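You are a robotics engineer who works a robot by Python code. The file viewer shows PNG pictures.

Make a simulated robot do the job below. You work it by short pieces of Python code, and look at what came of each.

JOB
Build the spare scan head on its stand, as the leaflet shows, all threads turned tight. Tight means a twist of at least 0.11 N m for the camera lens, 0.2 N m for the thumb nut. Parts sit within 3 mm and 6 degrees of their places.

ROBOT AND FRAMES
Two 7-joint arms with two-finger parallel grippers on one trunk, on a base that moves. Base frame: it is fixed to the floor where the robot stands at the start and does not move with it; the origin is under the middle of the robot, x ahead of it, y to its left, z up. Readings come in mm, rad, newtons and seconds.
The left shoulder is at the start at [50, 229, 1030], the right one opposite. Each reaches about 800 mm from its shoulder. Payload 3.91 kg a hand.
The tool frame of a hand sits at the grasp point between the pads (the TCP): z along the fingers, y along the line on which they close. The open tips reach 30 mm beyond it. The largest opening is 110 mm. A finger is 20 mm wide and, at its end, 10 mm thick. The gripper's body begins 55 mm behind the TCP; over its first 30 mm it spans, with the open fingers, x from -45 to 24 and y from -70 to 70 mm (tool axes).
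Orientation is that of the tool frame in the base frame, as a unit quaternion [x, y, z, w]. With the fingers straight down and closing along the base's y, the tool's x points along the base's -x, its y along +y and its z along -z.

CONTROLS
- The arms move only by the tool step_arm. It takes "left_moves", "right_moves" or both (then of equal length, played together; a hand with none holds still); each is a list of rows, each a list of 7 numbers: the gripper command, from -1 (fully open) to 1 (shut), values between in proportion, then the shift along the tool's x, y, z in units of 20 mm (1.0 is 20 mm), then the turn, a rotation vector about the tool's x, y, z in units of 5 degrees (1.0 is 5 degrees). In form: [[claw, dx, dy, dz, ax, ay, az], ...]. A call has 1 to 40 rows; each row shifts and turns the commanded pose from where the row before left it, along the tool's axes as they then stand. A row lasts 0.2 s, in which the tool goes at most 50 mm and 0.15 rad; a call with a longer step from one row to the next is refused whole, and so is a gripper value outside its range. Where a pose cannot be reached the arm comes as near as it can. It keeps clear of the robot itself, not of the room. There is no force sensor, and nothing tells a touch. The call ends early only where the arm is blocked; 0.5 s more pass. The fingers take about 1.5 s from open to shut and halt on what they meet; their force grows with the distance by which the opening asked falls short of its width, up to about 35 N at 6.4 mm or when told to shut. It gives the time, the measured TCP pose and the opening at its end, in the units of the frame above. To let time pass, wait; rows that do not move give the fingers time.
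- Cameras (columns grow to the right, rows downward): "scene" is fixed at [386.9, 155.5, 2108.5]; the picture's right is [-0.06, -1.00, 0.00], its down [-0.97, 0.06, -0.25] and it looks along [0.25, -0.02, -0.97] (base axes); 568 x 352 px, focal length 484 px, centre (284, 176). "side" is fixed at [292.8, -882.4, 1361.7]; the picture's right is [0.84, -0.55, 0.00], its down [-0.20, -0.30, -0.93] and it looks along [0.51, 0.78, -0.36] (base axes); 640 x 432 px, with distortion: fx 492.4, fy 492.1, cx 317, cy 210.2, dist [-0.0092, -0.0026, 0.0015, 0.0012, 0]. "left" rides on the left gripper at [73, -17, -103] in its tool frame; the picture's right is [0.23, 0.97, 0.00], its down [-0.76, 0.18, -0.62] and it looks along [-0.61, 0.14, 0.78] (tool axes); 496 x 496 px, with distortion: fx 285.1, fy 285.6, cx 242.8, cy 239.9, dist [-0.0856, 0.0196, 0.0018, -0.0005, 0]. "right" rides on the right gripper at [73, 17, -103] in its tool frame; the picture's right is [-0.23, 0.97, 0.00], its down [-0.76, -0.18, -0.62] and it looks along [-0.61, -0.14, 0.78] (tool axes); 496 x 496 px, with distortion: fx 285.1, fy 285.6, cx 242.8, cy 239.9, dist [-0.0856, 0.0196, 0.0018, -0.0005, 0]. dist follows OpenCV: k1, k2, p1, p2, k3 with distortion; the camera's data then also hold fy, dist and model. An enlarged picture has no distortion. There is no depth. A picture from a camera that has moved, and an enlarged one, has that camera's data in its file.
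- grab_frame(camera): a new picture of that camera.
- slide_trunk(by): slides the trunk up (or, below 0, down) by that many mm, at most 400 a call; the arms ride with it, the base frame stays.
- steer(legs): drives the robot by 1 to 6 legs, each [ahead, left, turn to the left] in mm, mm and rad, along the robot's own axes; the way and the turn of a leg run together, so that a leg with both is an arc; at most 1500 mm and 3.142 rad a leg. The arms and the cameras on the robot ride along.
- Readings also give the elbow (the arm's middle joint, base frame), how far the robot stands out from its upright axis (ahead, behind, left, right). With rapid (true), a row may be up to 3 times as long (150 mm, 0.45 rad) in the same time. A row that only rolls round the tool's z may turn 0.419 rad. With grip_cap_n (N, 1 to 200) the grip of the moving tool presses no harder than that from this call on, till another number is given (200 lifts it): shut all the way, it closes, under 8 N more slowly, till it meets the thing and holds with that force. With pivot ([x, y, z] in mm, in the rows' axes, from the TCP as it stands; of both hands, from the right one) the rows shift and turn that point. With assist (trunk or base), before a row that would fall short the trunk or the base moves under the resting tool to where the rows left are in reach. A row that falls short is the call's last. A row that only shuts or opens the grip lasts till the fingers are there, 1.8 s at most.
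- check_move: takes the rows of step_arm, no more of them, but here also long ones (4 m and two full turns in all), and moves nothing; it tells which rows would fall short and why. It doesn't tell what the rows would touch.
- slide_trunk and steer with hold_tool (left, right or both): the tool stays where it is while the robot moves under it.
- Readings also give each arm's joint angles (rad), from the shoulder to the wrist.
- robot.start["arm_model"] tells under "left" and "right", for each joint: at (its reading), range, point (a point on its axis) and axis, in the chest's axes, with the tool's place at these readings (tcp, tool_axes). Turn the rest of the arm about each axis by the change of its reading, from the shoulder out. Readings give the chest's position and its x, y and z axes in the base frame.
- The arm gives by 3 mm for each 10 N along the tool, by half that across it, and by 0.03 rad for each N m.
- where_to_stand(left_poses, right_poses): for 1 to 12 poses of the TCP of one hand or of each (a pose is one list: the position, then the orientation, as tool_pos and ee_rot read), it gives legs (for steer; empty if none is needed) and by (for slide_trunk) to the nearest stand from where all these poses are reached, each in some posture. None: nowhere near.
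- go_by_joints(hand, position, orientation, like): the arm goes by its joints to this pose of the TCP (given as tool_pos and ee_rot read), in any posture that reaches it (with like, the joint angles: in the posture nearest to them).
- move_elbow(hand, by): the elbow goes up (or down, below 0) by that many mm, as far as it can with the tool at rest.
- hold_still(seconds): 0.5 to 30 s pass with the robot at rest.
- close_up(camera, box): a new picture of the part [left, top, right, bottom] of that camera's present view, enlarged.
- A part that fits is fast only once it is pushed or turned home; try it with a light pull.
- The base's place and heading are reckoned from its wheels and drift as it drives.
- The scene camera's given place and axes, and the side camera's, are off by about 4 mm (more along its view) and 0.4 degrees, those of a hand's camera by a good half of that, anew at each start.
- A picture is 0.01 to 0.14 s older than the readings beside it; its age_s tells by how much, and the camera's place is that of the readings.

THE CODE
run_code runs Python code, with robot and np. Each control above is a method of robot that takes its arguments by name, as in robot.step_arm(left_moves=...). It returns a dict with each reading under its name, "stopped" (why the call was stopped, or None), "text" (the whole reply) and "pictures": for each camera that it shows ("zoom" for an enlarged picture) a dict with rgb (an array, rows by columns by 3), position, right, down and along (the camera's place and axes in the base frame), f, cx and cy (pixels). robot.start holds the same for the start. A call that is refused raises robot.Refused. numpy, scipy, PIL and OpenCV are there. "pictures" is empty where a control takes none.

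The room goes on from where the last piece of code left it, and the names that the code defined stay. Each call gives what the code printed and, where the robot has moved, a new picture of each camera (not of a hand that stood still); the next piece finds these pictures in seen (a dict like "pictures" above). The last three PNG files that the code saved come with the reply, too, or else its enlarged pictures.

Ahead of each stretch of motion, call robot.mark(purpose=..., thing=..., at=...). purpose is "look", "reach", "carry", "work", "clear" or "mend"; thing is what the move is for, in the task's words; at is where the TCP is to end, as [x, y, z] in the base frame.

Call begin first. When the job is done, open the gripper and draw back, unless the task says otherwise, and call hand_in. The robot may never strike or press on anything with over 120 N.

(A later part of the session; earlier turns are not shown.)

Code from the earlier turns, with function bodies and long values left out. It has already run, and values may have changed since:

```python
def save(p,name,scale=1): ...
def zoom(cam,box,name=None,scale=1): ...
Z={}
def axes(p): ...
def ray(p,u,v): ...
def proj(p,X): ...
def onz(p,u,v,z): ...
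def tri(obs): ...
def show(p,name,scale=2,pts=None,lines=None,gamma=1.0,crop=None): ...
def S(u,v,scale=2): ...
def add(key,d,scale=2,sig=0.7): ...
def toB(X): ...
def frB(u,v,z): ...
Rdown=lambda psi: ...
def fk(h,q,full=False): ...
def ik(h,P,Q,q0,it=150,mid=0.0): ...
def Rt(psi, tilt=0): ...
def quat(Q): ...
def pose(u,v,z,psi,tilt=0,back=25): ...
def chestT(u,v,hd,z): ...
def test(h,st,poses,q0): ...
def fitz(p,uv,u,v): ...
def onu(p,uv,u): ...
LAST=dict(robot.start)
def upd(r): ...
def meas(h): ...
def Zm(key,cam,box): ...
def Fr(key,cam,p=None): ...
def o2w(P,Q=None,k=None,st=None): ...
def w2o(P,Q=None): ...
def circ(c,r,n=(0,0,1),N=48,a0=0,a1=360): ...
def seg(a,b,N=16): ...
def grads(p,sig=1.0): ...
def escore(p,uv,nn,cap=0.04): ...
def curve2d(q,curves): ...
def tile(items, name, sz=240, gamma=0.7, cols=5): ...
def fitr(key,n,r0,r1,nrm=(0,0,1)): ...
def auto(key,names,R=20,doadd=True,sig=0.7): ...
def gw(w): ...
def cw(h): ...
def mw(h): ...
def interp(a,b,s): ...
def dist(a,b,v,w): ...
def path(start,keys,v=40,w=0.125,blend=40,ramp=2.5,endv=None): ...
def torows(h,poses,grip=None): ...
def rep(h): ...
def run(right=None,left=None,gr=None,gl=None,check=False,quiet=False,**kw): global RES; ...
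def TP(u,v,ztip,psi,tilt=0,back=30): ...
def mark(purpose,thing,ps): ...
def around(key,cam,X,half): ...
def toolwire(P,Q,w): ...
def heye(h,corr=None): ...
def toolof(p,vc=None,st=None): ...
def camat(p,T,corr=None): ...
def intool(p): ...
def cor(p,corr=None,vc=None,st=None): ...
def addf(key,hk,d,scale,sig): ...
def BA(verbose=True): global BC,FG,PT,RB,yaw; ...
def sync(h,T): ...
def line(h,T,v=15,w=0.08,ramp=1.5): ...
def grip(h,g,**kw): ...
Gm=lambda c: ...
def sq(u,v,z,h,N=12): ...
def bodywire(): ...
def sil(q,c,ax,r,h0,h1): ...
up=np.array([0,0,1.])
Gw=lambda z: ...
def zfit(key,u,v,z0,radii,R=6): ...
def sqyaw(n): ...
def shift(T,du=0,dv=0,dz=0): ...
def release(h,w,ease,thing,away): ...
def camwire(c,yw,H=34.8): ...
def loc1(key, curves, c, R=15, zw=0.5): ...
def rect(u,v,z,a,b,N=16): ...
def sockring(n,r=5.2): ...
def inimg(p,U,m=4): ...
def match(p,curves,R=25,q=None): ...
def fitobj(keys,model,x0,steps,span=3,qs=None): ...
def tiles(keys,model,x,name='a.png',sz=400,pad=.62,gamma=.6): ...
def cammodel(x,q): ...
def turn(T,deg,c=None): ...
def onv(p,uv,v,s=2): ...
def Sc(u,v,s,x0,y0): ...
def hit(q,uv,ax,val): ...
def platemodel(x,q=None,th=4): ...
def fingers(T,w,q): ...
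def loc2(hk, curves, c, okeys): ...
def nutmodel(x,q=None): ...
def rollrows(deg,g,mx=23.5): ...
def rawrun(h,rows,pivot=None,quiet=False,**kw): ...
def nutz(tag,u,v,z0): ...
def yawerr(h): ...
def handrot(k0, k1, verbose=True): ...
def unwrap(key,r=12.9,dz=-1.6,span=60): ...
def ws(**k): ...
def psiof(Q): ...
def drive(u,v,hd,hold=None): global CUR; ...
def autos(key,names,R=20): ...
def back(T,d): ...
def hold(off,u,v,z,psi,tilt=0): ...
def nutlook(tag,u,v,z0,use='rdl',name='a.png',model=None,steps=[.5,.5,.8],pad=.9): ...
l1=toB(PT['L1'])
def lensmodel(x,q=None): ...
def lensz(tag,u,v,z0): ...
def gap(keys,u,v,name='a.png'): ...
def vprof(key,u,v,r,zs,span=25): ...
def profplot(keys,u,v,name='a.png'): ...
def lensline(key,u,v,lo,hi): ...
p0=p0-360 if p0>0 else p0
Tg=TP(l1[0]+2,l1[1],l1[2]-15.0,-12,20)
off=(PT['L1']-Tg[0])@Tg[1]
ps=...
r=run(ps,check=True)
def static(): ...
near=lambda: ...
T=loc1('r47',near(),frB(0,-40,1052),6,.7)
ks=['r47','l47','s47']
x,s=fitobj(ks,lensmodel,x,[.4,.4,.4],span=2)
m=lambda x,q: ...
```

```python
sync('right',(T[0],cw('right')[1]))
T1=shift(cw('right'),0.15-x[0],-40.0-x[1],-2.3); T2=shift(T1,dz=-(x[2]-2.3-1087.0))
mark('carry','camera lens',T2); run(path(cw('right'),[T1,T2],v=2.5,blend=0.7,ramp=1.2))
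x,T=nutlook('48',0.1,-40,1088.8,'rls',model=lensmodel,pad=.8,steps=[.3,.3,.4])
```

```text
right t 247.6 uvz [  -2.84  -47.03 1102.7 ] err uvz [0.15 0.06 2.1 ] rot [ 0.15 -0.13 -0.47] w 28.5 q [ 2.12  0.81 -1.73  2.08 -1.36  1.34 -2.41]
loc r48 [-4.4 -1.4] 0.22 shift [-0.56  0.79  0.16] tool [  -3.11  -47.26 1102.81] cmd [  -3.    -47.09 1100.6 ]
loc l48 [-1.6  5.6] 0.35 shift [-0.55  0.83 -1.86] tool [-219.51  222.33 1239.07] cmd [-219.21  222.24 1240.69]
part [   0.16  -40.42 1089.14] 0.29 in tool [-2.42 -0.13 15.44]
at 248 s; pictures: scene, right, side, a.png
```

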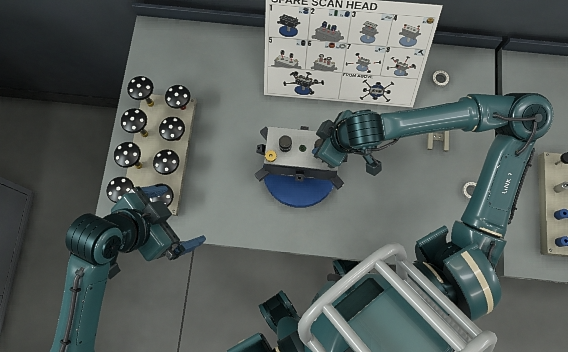

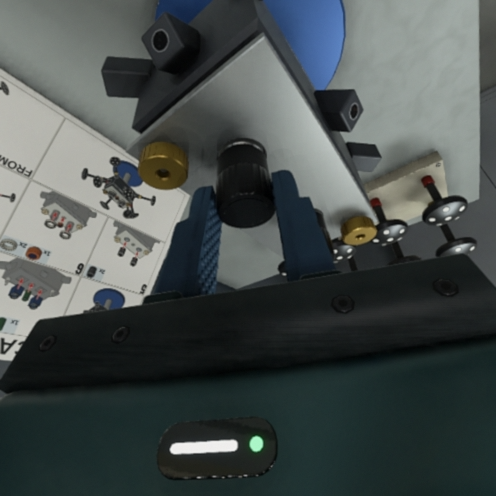

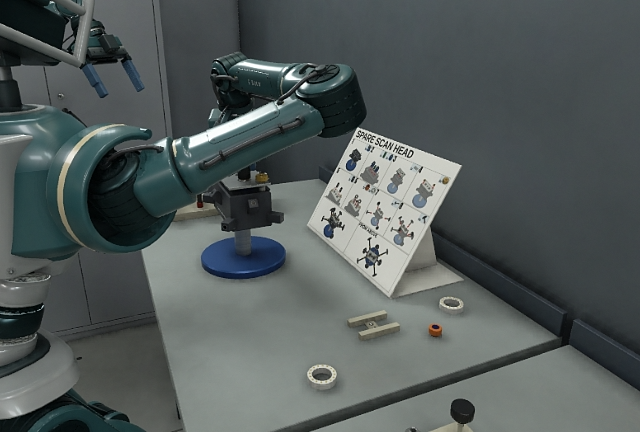

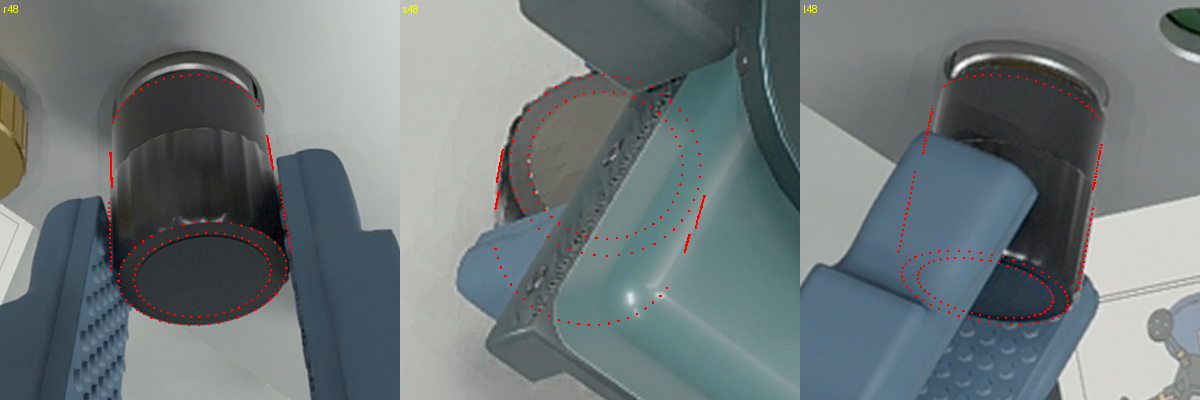

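```python
Tv=TP(0.1,-40.1,1072.5,78); mark('reach','camera lens',Tv)
T1=shift(cw('right'),dz=1.4); run([T1,T1],gr=[1,gw(39)],quiet=True)
ps=path(cw('right'),[Tv],v=20,w=0.11,ramp=1.5); r=run(ps,check=True)
if 'every row is in reach' in r['text']:
    run(ps); x,T=nutlook('49',0.1,-40,1088.8,'rld',model=lensmodel,pad=.8,steps=[.3,.3,.4])
```

```text
6 rows; every row is in reach
right t 250.0 uvz [   1.4   -41.46 1101.2 ] err uvz [ 1.3  -1.36 -1.3 ] rot [ 0.16 -0.17 -0.16] w 38.6 q [ 2.09  0.62 -1.75  1.8  -1.14  1.6  -2.74]
loc r49 [-5.8 -1.4] 0.35 shift [-1.03  0.81  0.08] tool [   0.69  -40.91 1102.06] cmd [   0.1  -40.1 1102.5]
loc l49 [-1.5  5.5] 0.35 shift [-0.55  0.8  -1.82] tool [-219.19  222.14 1239.04] cmd [-219.21  222.24 1240.69]
part [   0.28  -39.82 1088.55] 0.33 in tool [-0.95  0.65 13.51]
at 250 s; pictures: scene, right, side, a.png
```

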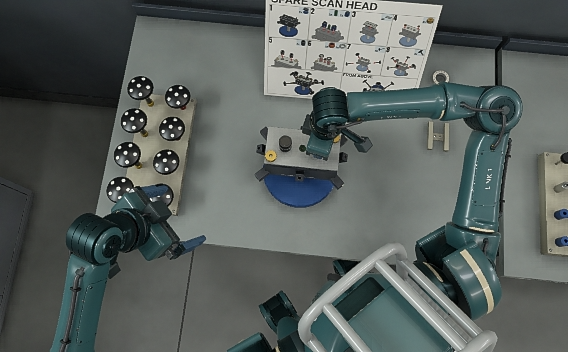

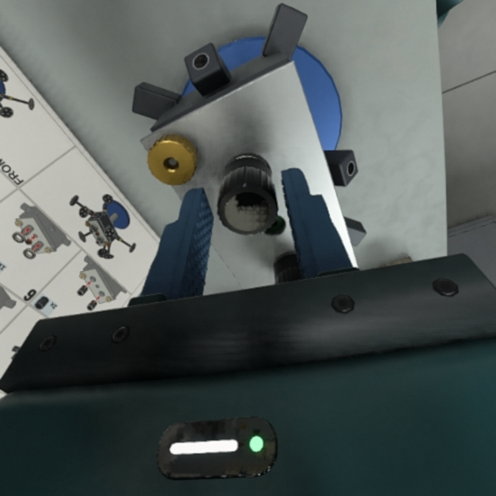

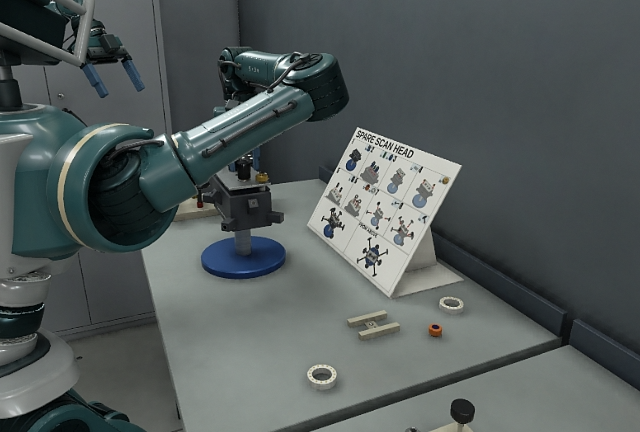

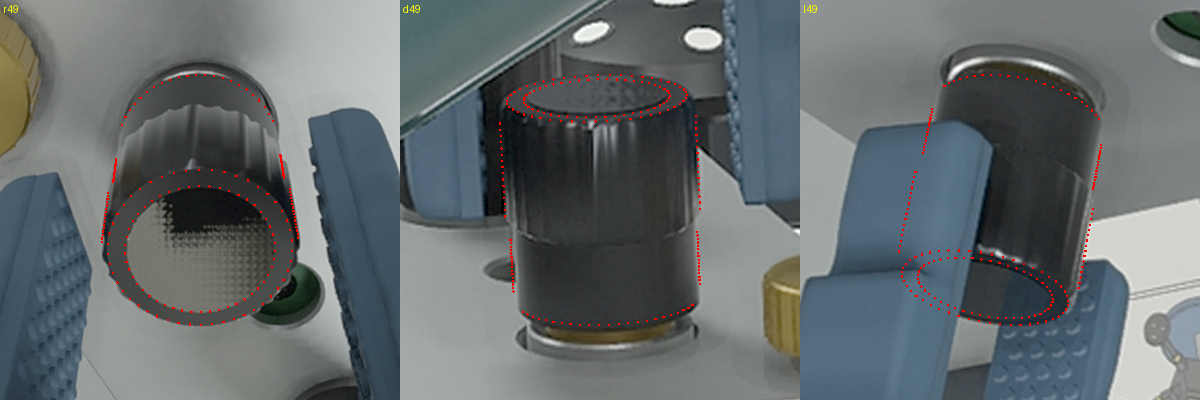

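```python
z=lensline('d49',0.1,-40,1089.2,1090.6); print(z); keys=['d49']
mark('work','camera lens',shift(cw('right'),dz=-2))
rawrun('right',[[gw(39),-0.9/20,0.6/20,0,0,0,0],[1,0,0,0,0,0,0],[1,0,0,1.8/20,0,0,0]]+rollrows(330,1),grip_cap_n=24)
for i in range(5):
    k='d50_%d'%i; around(k,'side',frB(0.1,-40,1072),36); keys.append(k); zn=lensline(k,0.1,-40,z-0.98,z+0.3); print('lens line',zn); dzz=z-zn; z=zn
    if dzz<0.45 or i==3: break
    a=330 if i<2 else 260
    rawrun('right',[[gw(37),0,0,0,0,0,0]]+rollrows(-a,gw(37)),quiet=True)
    rawrun('right',[[1,0,0,0,0,0,0]]+rollrows(a,1),grip_cap_n=24)
profplot(keys,0.1,-40)
```

```text
1089.9377318187212
right t 254.5 uvz [   1.15  -38.76 1100.4 ] err uvz [ 1.45  0.33 -0.3 ] rot [ 0.06  0.1  -0.37] w 28.8 q [ 2.49  0.44 -2.29  1.79 -0.79  1.26  2.79]
lens line 1089.3160745310254
right t 262.8 uvz [   1.14  -38.66 1099.6 ] err uvz [ 1.44  0.43 -1.1 ] rot [ 0.12  0.2  -0.53] w 28.9 q [ 2.48  0.45 -2.28  1.8  -0.8   1.27  2.8 ]
lens line 1088.60105778454
right t 271.1 uvz [   0.73  -39.24 1100.1 ] err uvz [ 1.03 -0.14 -0.6 ] rot [ 0.12  0.2  -0.53] w 28.8 q [ 2.46  0.46 -2.25  1.8  -0.82  1.28  2.82]
lens line 1087.8050624168968
right t 278.2 uvz [   1.11  -40.29 1100.4 ] err uvz [ 1.4  -1.19 -0.3 ] rot [-0.12 -0.2   0.04] w 29.0 q [ 2.46  0.46 -2.25  1.79 -0.83  1.29  2.81]
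lens line 1087.6591657130516
at 278 s; pictures: scene, right, side, a.png
```

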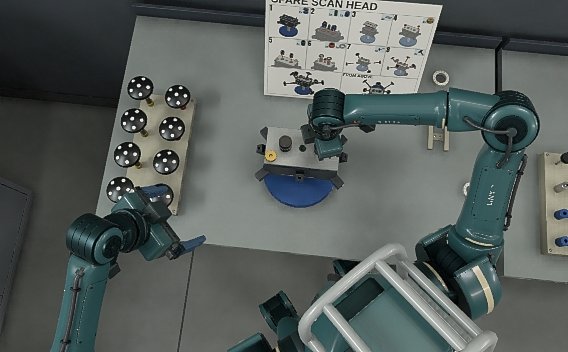

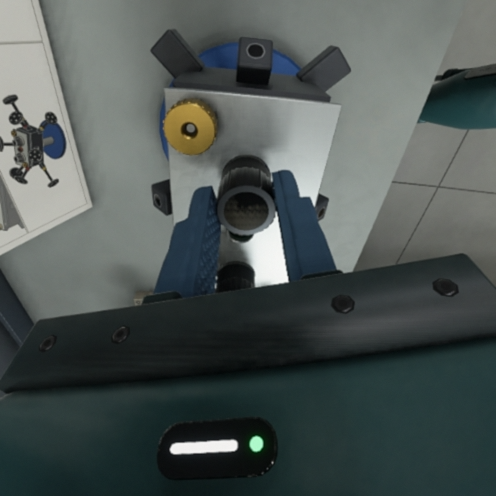

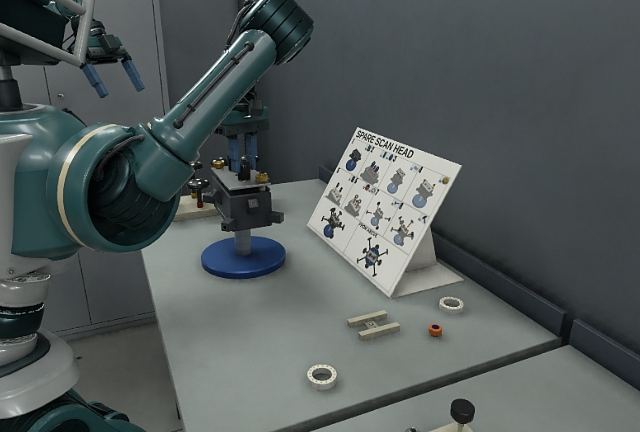

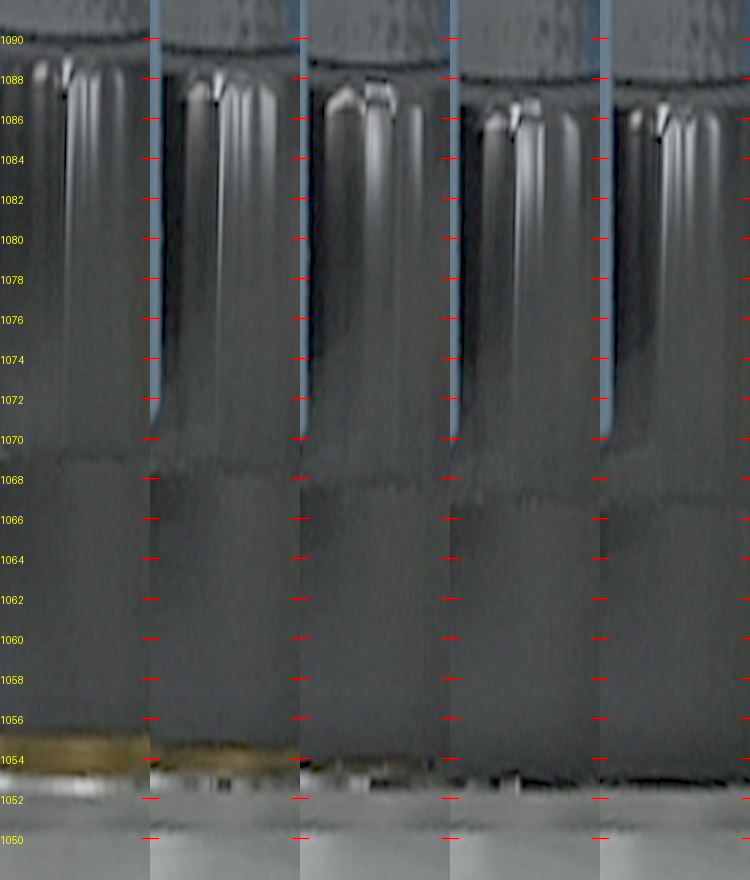

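```python
o=toB(PT['O']); PS_=-250
mark('clear','camera lens',shift(cw('right'),dz=40))
run([cw('right')],gr=gw(42),quiet=True,grip_cap_n=200)
ps=path(cw('right'),[shift(cw('right'),dz=40),TP(130,-290,1075,PS_),TP(o[0],o[1],940,PS_),TP(o[0],o[1],873,PS_)],blend=45)
r=run(ps,check=True)
def capmodel(x,q=None):
    c=frB(*x[:3]); L=[circ(c,6.8),circ(c-0.2*up,10.4)]
    if q is not None:
        L+=sil(q,c,up,11.5,-1.5,-10.5); v=np.array(q['position'])-c; a=np.degrees(np.arctan2(v[1],v[0])); t=np.radians(np.linspace(a-70,a+70,24)); L.append(c+np.c_[11.5*np.cos(t),11.5*np.sin(t),-11+0*t])
    return L
if 'every row is in reach' in r['text']:
    mark('reach','orange cap',ps[-1]); run(ps)
    p=around('r51','right',PT['O'],50); d=around('d51','side',PT['O']+[0,0,10],36)
    T=loc1('r51',capmodel(o)[:1],PT['O'],25); T=loc2('r51',capmodel(o)[:1],PT['O'],['d51'])
    show(cor(p),'a.png',.9,lines=capmodel(o,cor(p)),gamma=.7); show(cor(d),'b.png',1.2,lines=fingers(toolof(p),LAST['right_width'],cor(d))+capmodel(o,cor(d)),gamma=.7)
```

```text
18 rows; every row is in reach
right t 282.7 uvz [ 231.07 -436.84  899.  ] err uvz [-0.14 -3.59 -4.  ] rot [-0.1   0.06 -0.17] w 41.7 q [ 2.1   1.48 -2.32  1.42 -1.49  1.36  1.75]
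loc r51 [-2.4 -6.6] 0.57 shift [-0.37  0.76  0.11] tool [ 230.58 -436.15  899.59] cmd [ 231.21 -433.25  903.  ]
loc2 [ 0.05 -0.4   0.83] 0.56 tool [ 230.63 -436.55  900.42] cmd [ 231.21 -433.25  903.  ]
at 283 s; pictures: scene, right, side, a.png, b.png
```

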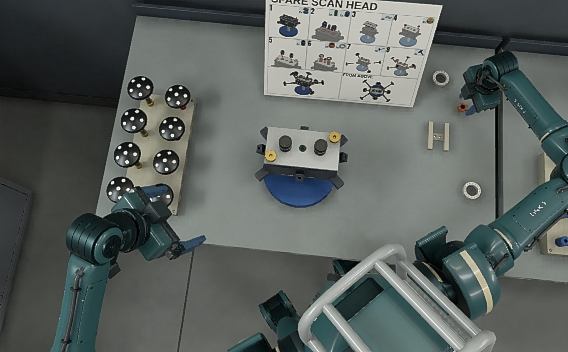

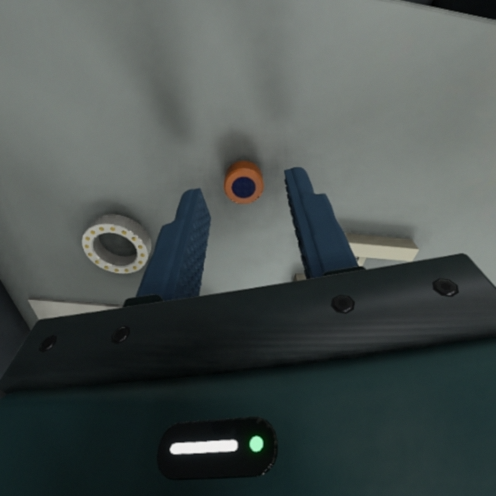

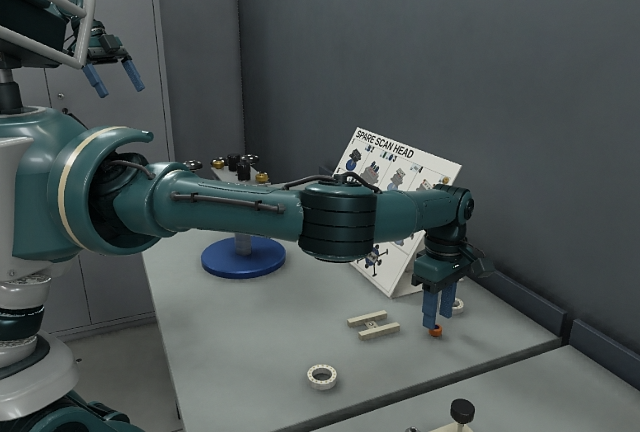

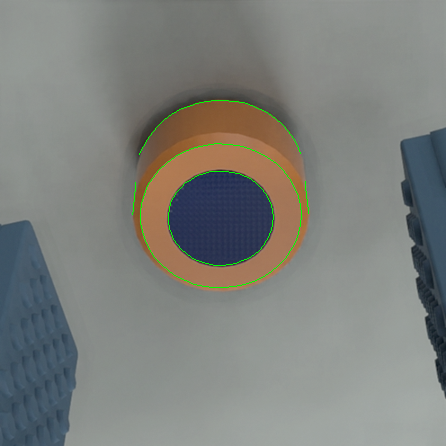

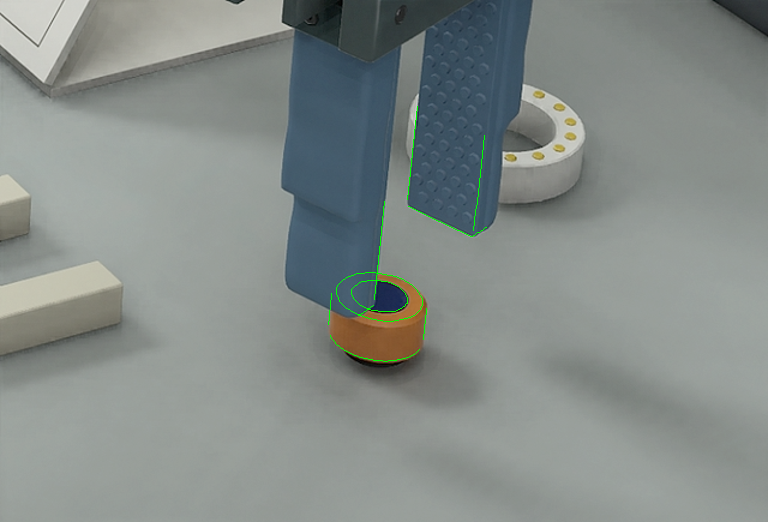

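```python
sync('right',(T[0],cw('right')[1])); Tg=TP(o[0],o[1],o[2]-8.6,PS_); mark('reach','orange cap',Tg)
run(line('right',Tg,v=12),quiet=True); grip('right',1)
off=np.array([0,0,21.4])
ps=path(cw('right'),[hold(off,o[0]-5,o[1]+5,930,PS_),hold(off,120,-280,1110,PS_),hold(off,0,-25,1135,PS_),hold(off,0,-1.5,1122,PS_),hold(off,0,-1.5,1069,PS_)],blend=45)
r=run(ps,check=True)
def static(): return platemodel([0.1,-0.1,1050.3,0.05])[5:]+[sockring('sF',5.0),sockring('sR',5.0),sockring('sB',5.0)]+[circ(frB(u,v,1065.2),r) for u,v in((-30,70.3),(30.2,-69.9)) for r in(12,4.1)]+[circ(frB(0.1,s*40,1086.6),13.9) for s in(1,-1)]
if 19<LAST['right_width']<25 and 'every row is in reach' in r['text']:
    mark('carry','orange cap',ps[-1]); run(ps)
    c=toB(mw('right')[0]+mw('right')[1]@off); x,T=nutlook('52',*c,'rld',model=capmodel,pad=1.1)
    show(cor(Z['r52']),'b.png',1.2,lines=static()+[circ(frB(0.1,-0.1,1050.3),8.9)],gamma=.6)
```

```text
right t 284.7 uvz [ 230.43 -431.17  879.1 ] err uvz [-0.78  2.08  0.14] rot [-0.1   0.06 -0.17] w 21.4 q [ 2.02  1.46 -2.3   1.41 -1.48  1.3   1.75]
20 rows; every row is in reach
right t 289.2 uvz [   1.97    0.81 1091.9 ] err uvz [1.97 2.31 1.5 ] rot [ 0.06  0.1  -0.26] w 21.4 q [ 2.14  0.46 -1.89  1.67 -1.07  1.49  2.93]
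loc r52 [0.1 0.3] 0.42 shift [ 0.03 -0.06 -0.02] tool [   2.09    0.56 1092.35] cmd [  -0.    -1.5 1090.4]
loc l52 [-1.1  2. ] 0.34 shift [-0.09  0.44 -0.65] tool [-219.53  222.41 1239.71] cmd [-219.21  222.24 1240.69]
part [   2.61   -0.5  1069.41] 0.39 in tool [ 1.17 -0.17 22.95]
at 289 s; pictures: scene, right, side, a.png, b.png
```

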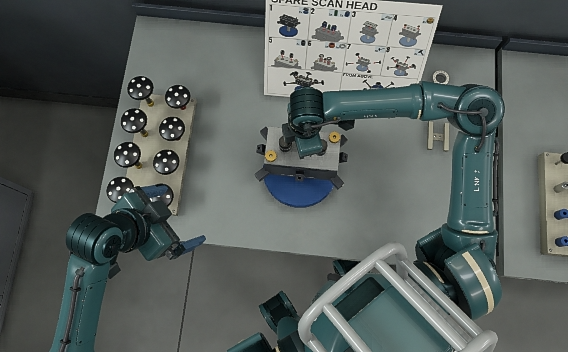

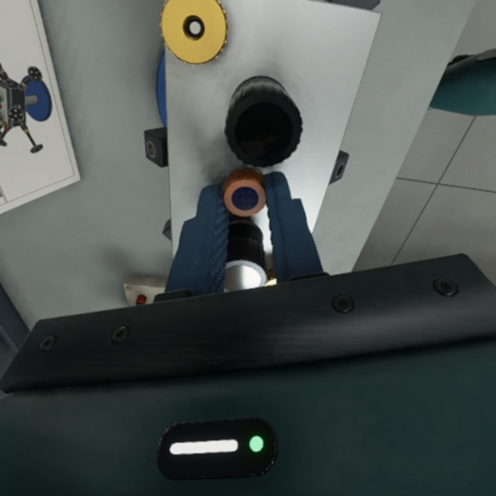

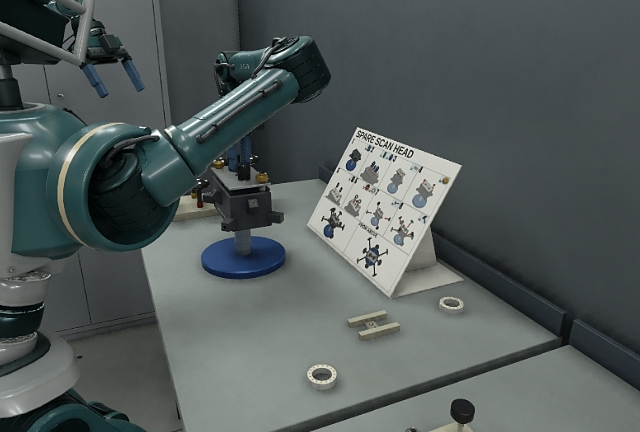

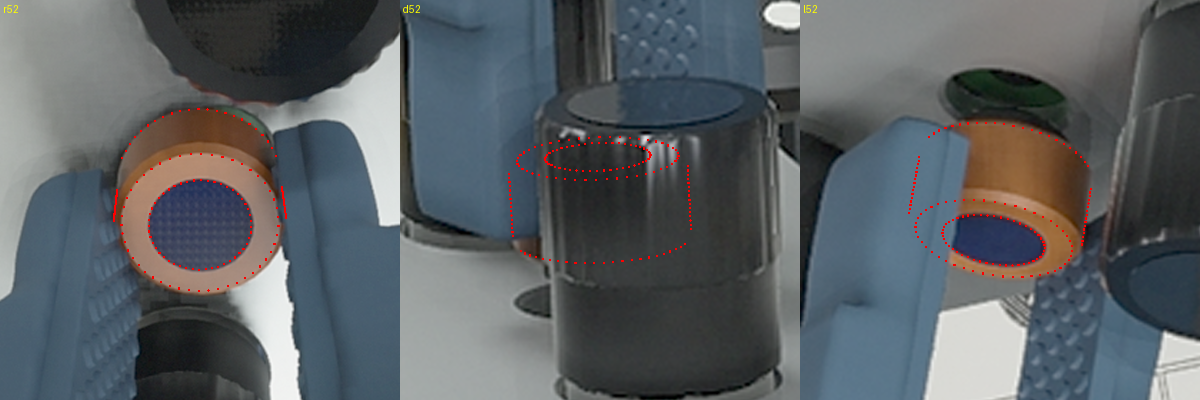

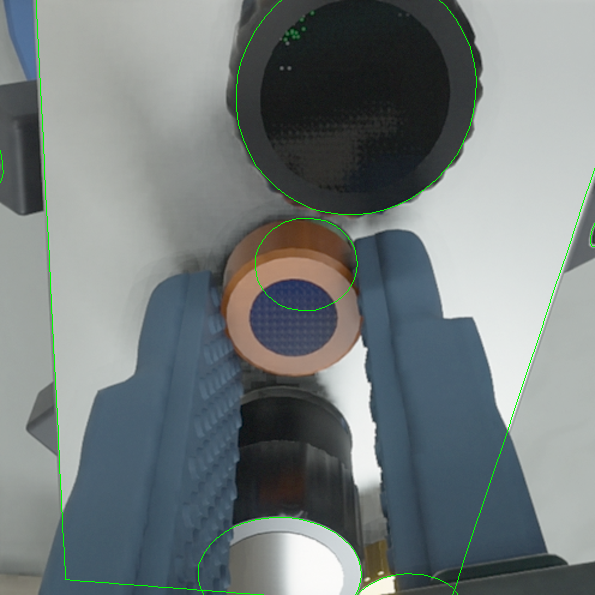

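```python
hole=[circ(frB(0.1,-0.1,1050.3),8.9,a0=0,a1=360)]
loc1('l52',hole+static()[:4],frB(0,0,1050),4,1.0); x,s=fitobj(['r52','l52'],capmodel,x,[.3,.3,.3],span=2); print(x,s)
sync('right',(T[0],cw('right')[1]))
T1=shift(cw('right'),0.1-x[0],-0.1-x[1],-2); T2=shift(T1,dz=-(x[2]-2-1061.3)-2.5)
mark('carry','orange cap',T2); run(path(cw('right'),[T1,T2],v=2.5,blend=0.7,ramp=1.2))
x,T=nutlook('53',0.1,-0.1,1062,'rl',model=capmodel,pad=1.1,steps=[.3,.3,1.0])
```

```text
loc l52 [-0.6 -0.4] 0.45 shift [0.19 0.13 0.08] tool [-219.34  222.54 1239.79] cmd [-219.21  222.24 1240.69]
[   2.65   -0.5  1069.38] 0.4678302341427872
right t 290.5 uvz [   0.12    2.22 1085.3 ] err uvz [0.57 1.27 3.52] rot [ 0.    0.   -0.26] w 21.4 q [ 2.13  0.46 -1.9   1.68 -1.08  1.47  2.94]
loc r53 [-1.4  0.8] 0.41 shift [-0.26 -0.19 -0.04] tool [  -0.54    1.59 1084.82] cmd [  -0.46    0.96 1081.78]
loc l53 [-0.5  1.5] 0.34 shift [-0.14  0.24 -0.47] tool [-219.93  221.95 1239.99] cmd [-219.21  222.24 1240.69]
part [   0.04    0.08 1062.67] 0.43 in tool [ 1.6  -0.03 22.15]
at 291 s; pictures: scene, right, side, a.png
```

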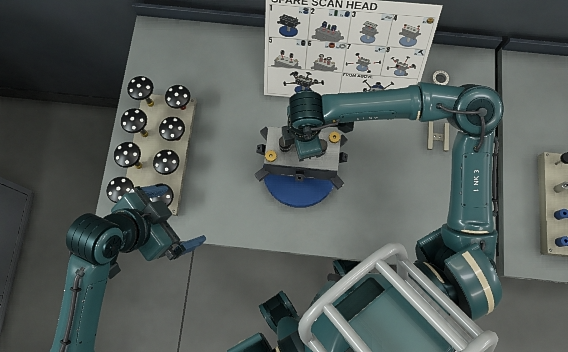

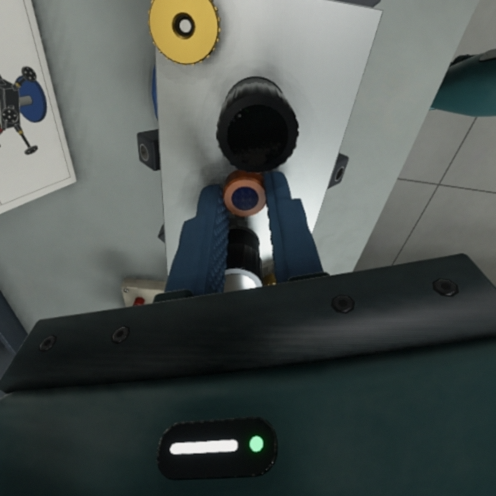

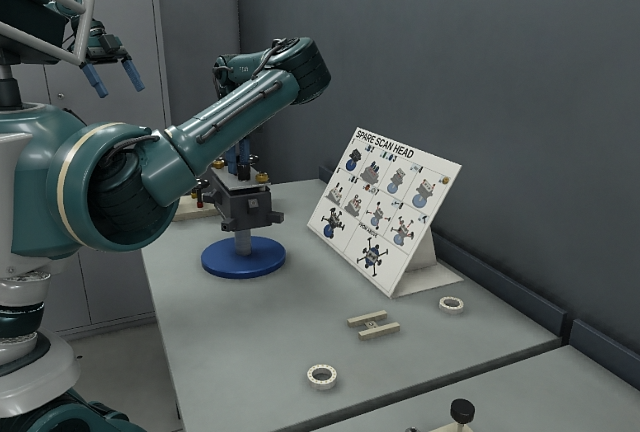

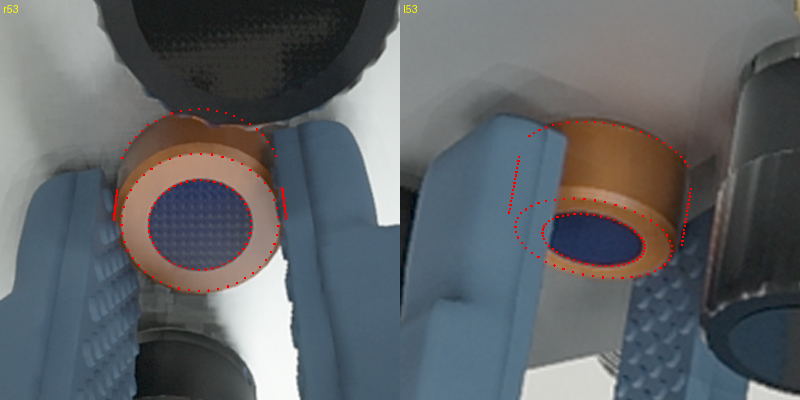

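```python
T2=shift(cw('right'),dz=-4); mark('work','orange cap',T2); run(line('right',T2,v=2,ramp=0))
x,T=nutlook('54',0.1,-0.1,1062,'rl',model=capmodel,pad=1.1,steps=[.3,.3,1.0])
```

```text
right t 291.3 uvz [   0.12    2.22 1085.3 ] err uvz [0.57 1.27 7.52] rot [ 0.2  -0.12 -0.26] w 21.4 q [ 2.13  0.46 -1.9   1.68 -1.08  1.47  2.94]
loc r54 [-1.7  0.8] 0.4 shift [-0.32 -0.2  -0.04] tool [  -0.55    1.61 1084.86] cmd [  -0.46    0.96 1077.78]
loc l54 [3.1 4.7] 0.32 shift [-1.41 -0.5  -1.22] tool [-219.98  221.31 1239.33] cmd [-219.21  222.24 1240.69]
part [   0.08    0.23 1062.51] 0.43 in tool [ 1.53 -0.07 22.35]
at 291 s; pictures: scene, side, a.png
```

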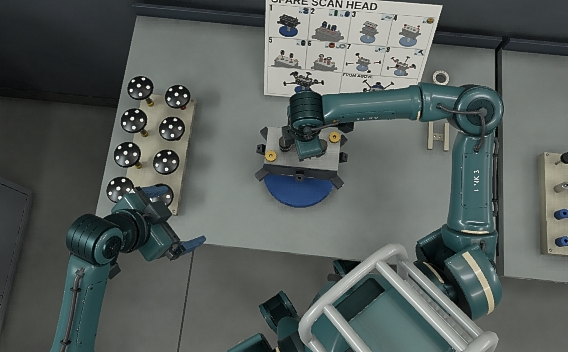

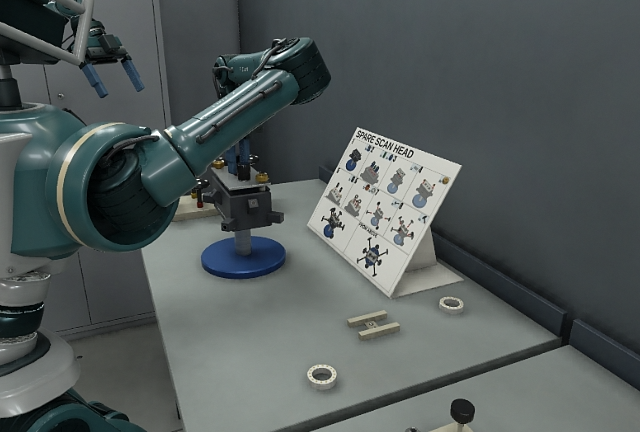

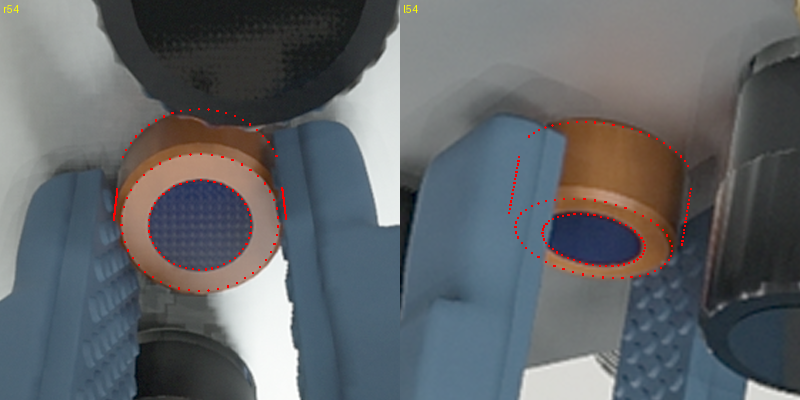

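```python
g2=toB(PT['RG2']); g1=toB(PT['RG1'])
T1=shift(cw('right'),dz=7.0); mark('clear','orange cap',shift(T1,dz=55))
run([shift(T1,dz=-3),T1,T1],gr=[1,1,gw(30)],quiet=True)
ps=path(cw('right'),[shift(T1,dz=65),TP(150,-300,1085,-258),TP(g2[0]-10,g2[1]-15,960,-265),TP(g2[0],g2[1]+1.5,915,-265),TP(g2[0],g2[1]+1.5,872,-265)],blend=35)
gs=[gw(30)]*4+[gw(64)]*(len(ps)-4)
r=run(ps,gr=gs,check=True)
def ringmodel(x,q=None):
    c=frB(*x[:3]); L=[circ(c,15.9),circ(c,22.7)]
    if q is not None:
        L+=sil(q,c,up,23,-1,-10); v=np.array(q['position'])-c; a=np.degrees(np.arctan2(v[1],v[0])); t=np.radians(np.linspace(a-70,a+70,24)); L.append(c+np.c_[23*np.cos(t),23*np.sin(t),-10.7+0*t])
    return L
if 'every row is in reach' in r['text']:
    mark('reach','light ring',ps[-1]); run(ps,gr=gs)
    p=around('r55','right',PT['RG2'],70); d=around('d55','side',PT['RG2']+[0,0,10],36)
    T=loc1('r55',ringmodel(g2),PT['RG2'],25); T=loc2('r55',ringmodel(g2),PT['RG2'],['d55'])
    show(cor(p),'a.png',1.2,lines=ringmodel(g2,cor(p)),gamma=.9); show(cor(d),'b.png',1,lines=fingers(toolof(p),LAST['right_width'],cor(d))+ringmodel(g2,cor(d)),gamma=.8)
```

```text
20 rows; every row is in reach
right t 296.8 uvz [ 313.79 -371.58  901.8 ] err uvz [-1.53 -1.08 -0.2 ] rot [ 0.25 -0.05 -0.18] w 64.3 q [ 1.73  1.09 -2.1   0.94 -1.27  1.31  1.88]
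loc r55 [2.  1.4] 0.48 shift [ 0.3  -0.29 -0.03] tool [ 314.2  -372.1   901.94] cmd [ 315.32 -370.5   902.  ]
loc2 [ 0.01  0.06 -0.15] 0.42 tool [ 314.2  -372.05  901.79] cmd [ 315.32 -370.5   902.  ]
at 297 s; pictures: scene, right, side, a.png, b.png
```

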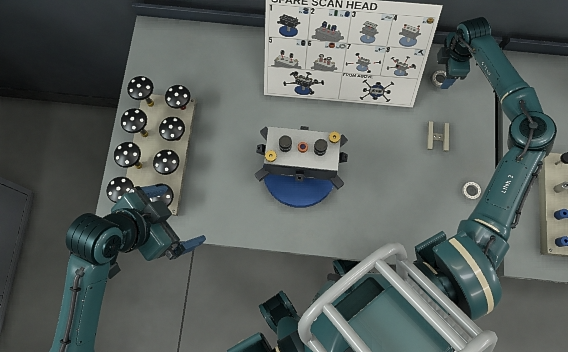

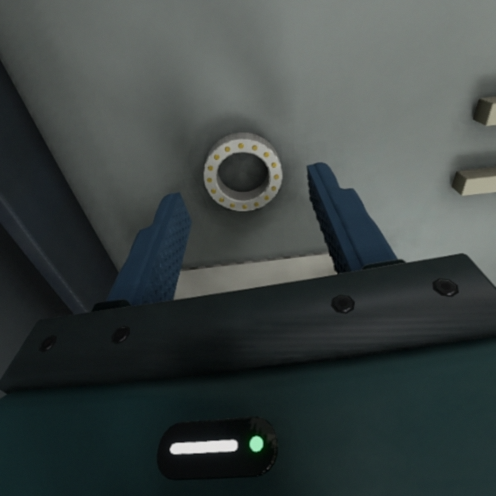

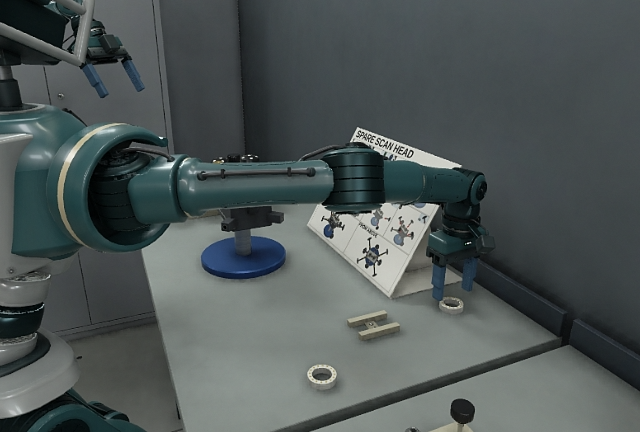

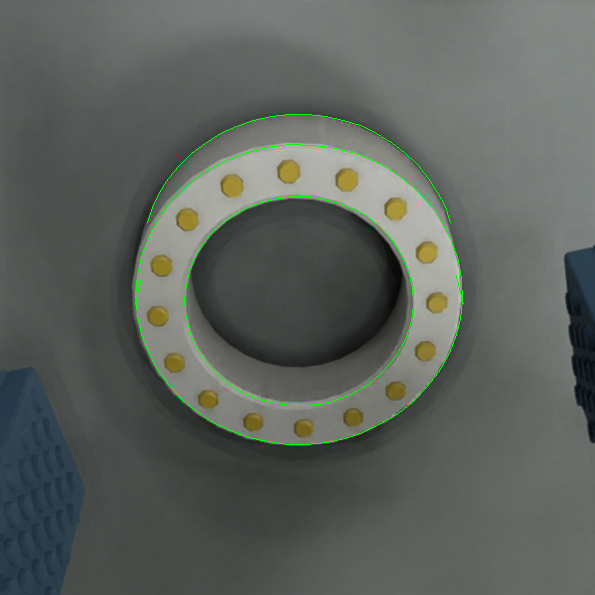

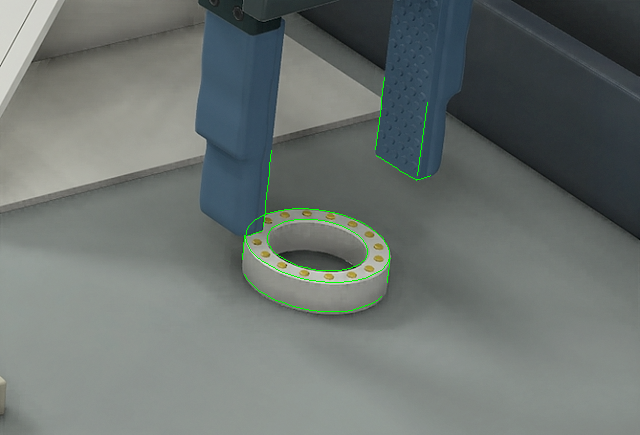

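```python
sync('right',(T[0],cw('right')[1])); Tg=TP(g2[0],g2[1],g2[2]-8.7,-265); mark('reach','light ring',Tg)
run(line('right',Tg,v=12),quiet=True); grip('right',1)
off=np.array([0,0,21.3]); PR=-250
ps=path(cw('right'),[hold(off,g2[0]-3,g2[1]-5,915,-265),hold(off,230,-385,1030,-262),hold(off,100,-230,1125,PR),hold(off,-1.5,15,1135,PR),hold(off,-1.5,38.5,1128,PR),hold(off,-1.5,38.5,1102.5,PR)],blend=45)
r=run(ps,check=True)
def static(): return platemodel([0.1,-0.1,1050.3,0.05])[5:]+[sockring('sF',5.0),sockring('sR',5.0),sockring('sB',5.0)]+[circ(frB(u,v,1065.2),r) for u,v in((-30,70.3),(30.2,-69.9)) for r in(12,4.1)]+[circ(frB(0.1,s*40,1086.6),13.9) for s in(1,-1)]+[circ(frB(0.05,0.1,1062.6),6.8)]
if 42<LAST['right_width']<48 and 'every row is in reach' in r['text']:
    mark('carry','light ring',ps[-1]); run(ps)
    c=toB(mw('right')[0]+mw('right')[1]@off); x,T=nutlook('56',*c,'rld',model=ringmodel,pad=.8)
    show(cor(Z['r56']),'b.png',1.2,lines=static(),gamma=.6)
```

```text
right t 299.1 uvz [ 314.49 -371.57  874.4 ] err uvz [-0.82  0.43 -0.12] rot [ 0.25 -0.05 -0.18] w 44.4 q [ 1.69  1.06 -2.15  0.91 -1.21  1.24  1.86]
21 rows; every row is in reach
right t 303.9 uvz [  -1.31   41.32 1122.3 ] err uvz [ 0.19  2.82 -1.5 ] rot [ 0.04 -0.16 -0.42] w 44.4 q [ 2.15  0.33 -1.85  1.47 -1.02  1.56  2.9 ]
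loc r56 [-3.3 -2.3] 0.37 shift [-0.85  0.44  0.11] tool [  -1.7    41.15 1122.84] cmd [  -1.5   38.5 1123.8]
loc l56 [0.4 3.1] 0.35 shift [-0.57  0.1  -0.84] tool [-219.43  222.63 1239.73] cmd [-219.21  222.24 1240.69]
part [  -1.32   40.54 1101.9 ] 0.44 in tool [ 0.65 -0.08 20.94]
at 304 s; pictures: scene, right, side, a.png, b.png
```

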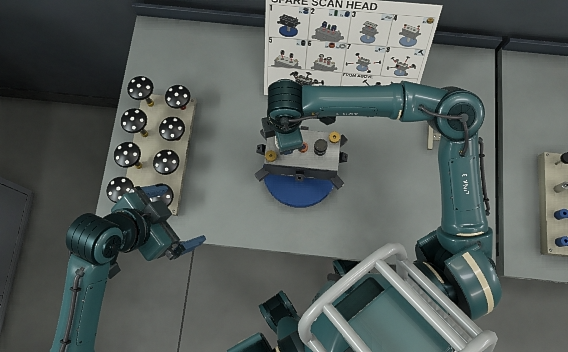

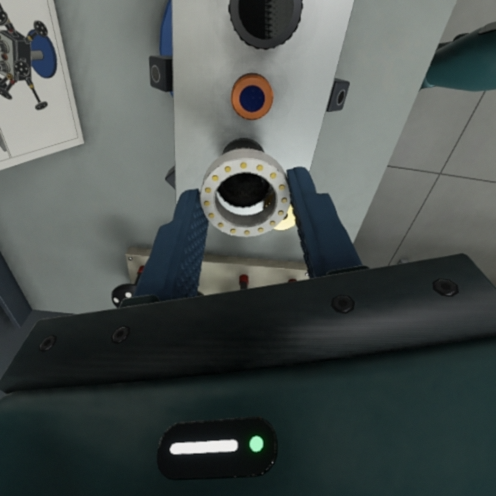

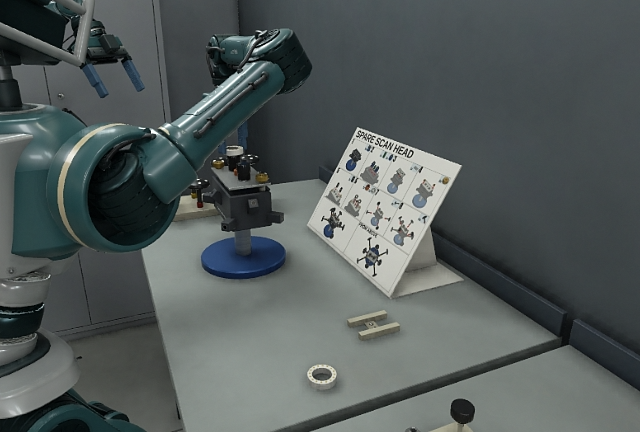

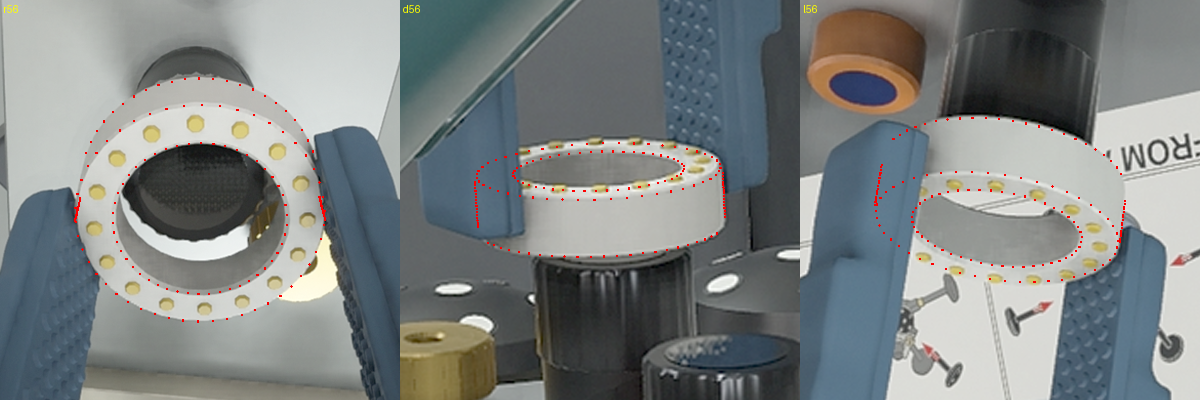

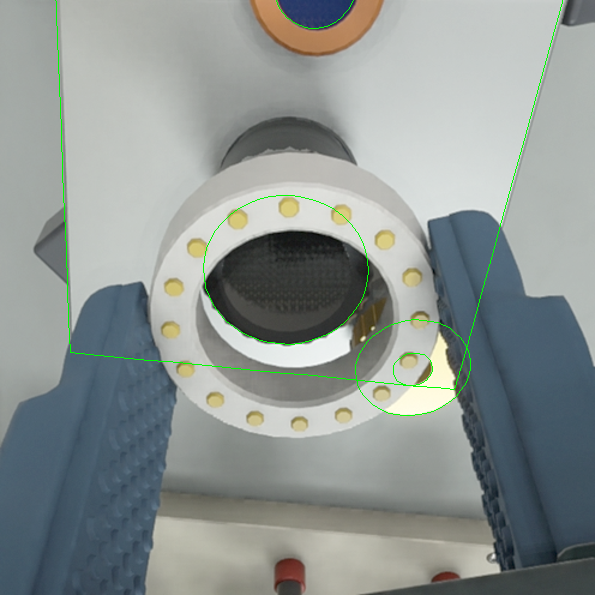

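```python
def slide(h,T,x,tgt,zend,thing,first=10,press=2.5):
    sync(h,(T[0],cw(h)[1])); e0=mw(h)[0][2]-cw(h)[0][2]
    T1=shift(cw(h),tgt[0]-x[0],tgt[1]-x[1],-2); T2=shift(T1,dz=-(first-2)); T3=shift(T1,dz=-(x[2]-2-zend)-press)
    mark('carry',thing,T3); run(**{h:path(cw(h),[T1,T2],v=3.5,blend=0.7,ramp=1.0)})
    if mw(h)[0][2]-cw(h)[0][2]-e0<3: run(**{h:line(h,T3,v=7,ramp=1.5)})
    else: print('held up')
slide('right',T,x,(0.05,40.0),1061.5,'light ring')
x,T=nutlook('57',0.1,40,1062,'rl',model=ringmodel,pad=.8,steps=[.3,.3,1.0])
```

```text
right t 305.2 uvz [   0.26   39.76 1115.2 ] err uvz [ 0.6  -0.86  2.36] rot [ 0.04 -0.16 -0.33] w 44.4 q [ 2.14  0.34 -1.86  1.49 -1.04  1.54  2.9 ]
right t 306.8 uvz [  -0.23   39.07 1083.2 ] err uvz [ 0.11 -1.55  3.26] rot [ 0.14 -0.21 -0.33] w 44.4 q [ 2.1   0.35 -1.89  1.53 -1.07  1.48  2.92]
loc r57 [ 1.5 -0.7] 0.51 shift [0.28 0.17 0.04] tool [   0.13   39.83 1084.48] cmd [  -0.34   40.61 1079.94]
loc l57 [-2.4  1.7] 0.34 shift [ 0.18  0.77 -0.57] tool [-219.77  222.46 1240.12] cmd [-219.21  222.24 1240.69]
part [   0.7    39.37 1062.02] 0.38 in tool [ 0.63 -0.28 22.45]
at 307 s; pictures: scene, right, side, a.png
```

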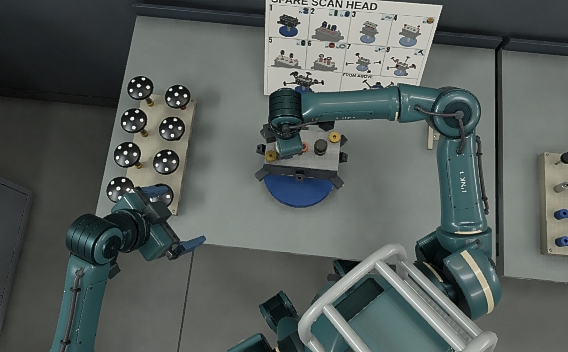

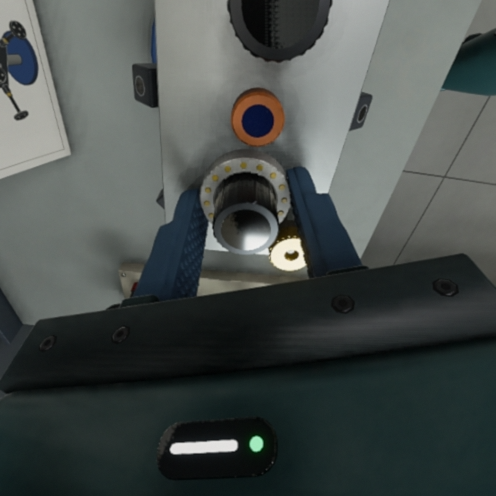

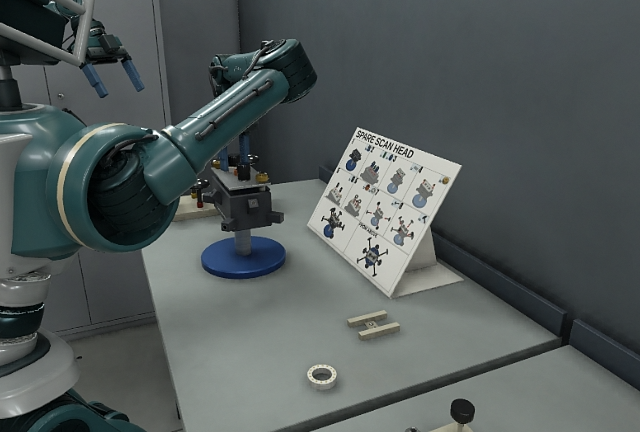

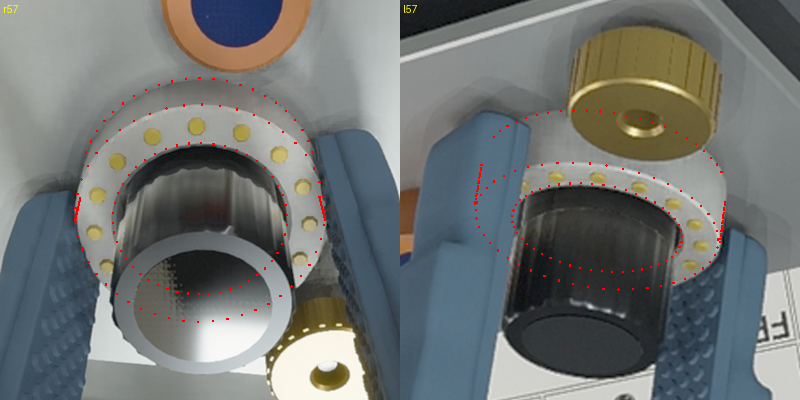

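```python
T1=shift(cw('right'),dz=4.0); mark('clear','light ring',shift(T1,dz=55))
run([T1,T1],gr=[1,gw(52)],quiet=True)
ps=path(cw('right'),[shift(T1,dz=65),TP(20,-300,1090,PR),TP(g1[0]+2,g1[1]+2,950,PR),TP(g1[0],g1[1]+2,874,PR)],blend=35)
gs=[gw(52)]*4+[gw(64)]*(len(ps)-4)
r=run(ps,gr=gs,check=True)
if 'every row is in reach' in r['text']:
    mark('reach','light ring',ps[-1]); run(ps,gr=gs)
    p=around('r58','right',PT['RG1'],70); d=around('d58','side',PT['RG1']+[0,0,10],40)
    T=loc1('r58',ringmodel(g1),PT['RG1'],25); T=loc2('r58',ringmodel(g1),PT['RG1'],['d58'])
    show(cor(p),'a.png',.8,lines=ringmodel(g1,cor(p)),gamma=.9); show(cor(d),'b.png',.8,lines=fingers(toolof(p),LAST['right_width'],cor(d))+ringmodel(g1,cor(d)),gamma=.8)
```

```text
20 rows; every row is in reach
right t 314.9 uvz [  -6.53 -460.74  903.5 ] err uvz [-1.46 -0.26 -0.5 ] rot [ 0.1  -0.06 -0.33] w 64.1 q [ 1.58  2.22 -1.75  2.35 -1.7   1.45  1.97]
loc r58 [ 3.2 -6.7] 0.45 shift [0.4  1.21 0.14] tool [  -5.7  -460.69  903.6 ] cmd [  -5.07 -460.48  904.  ]
loc2 [ 0.08 -0.08  0.34] 0.61 tool [  -5.62 -460.77  903.94] cmd [  -5.07 -460.48  904.  ]
at 315 s; pictures: scene, right, side, a.png, b.png
```

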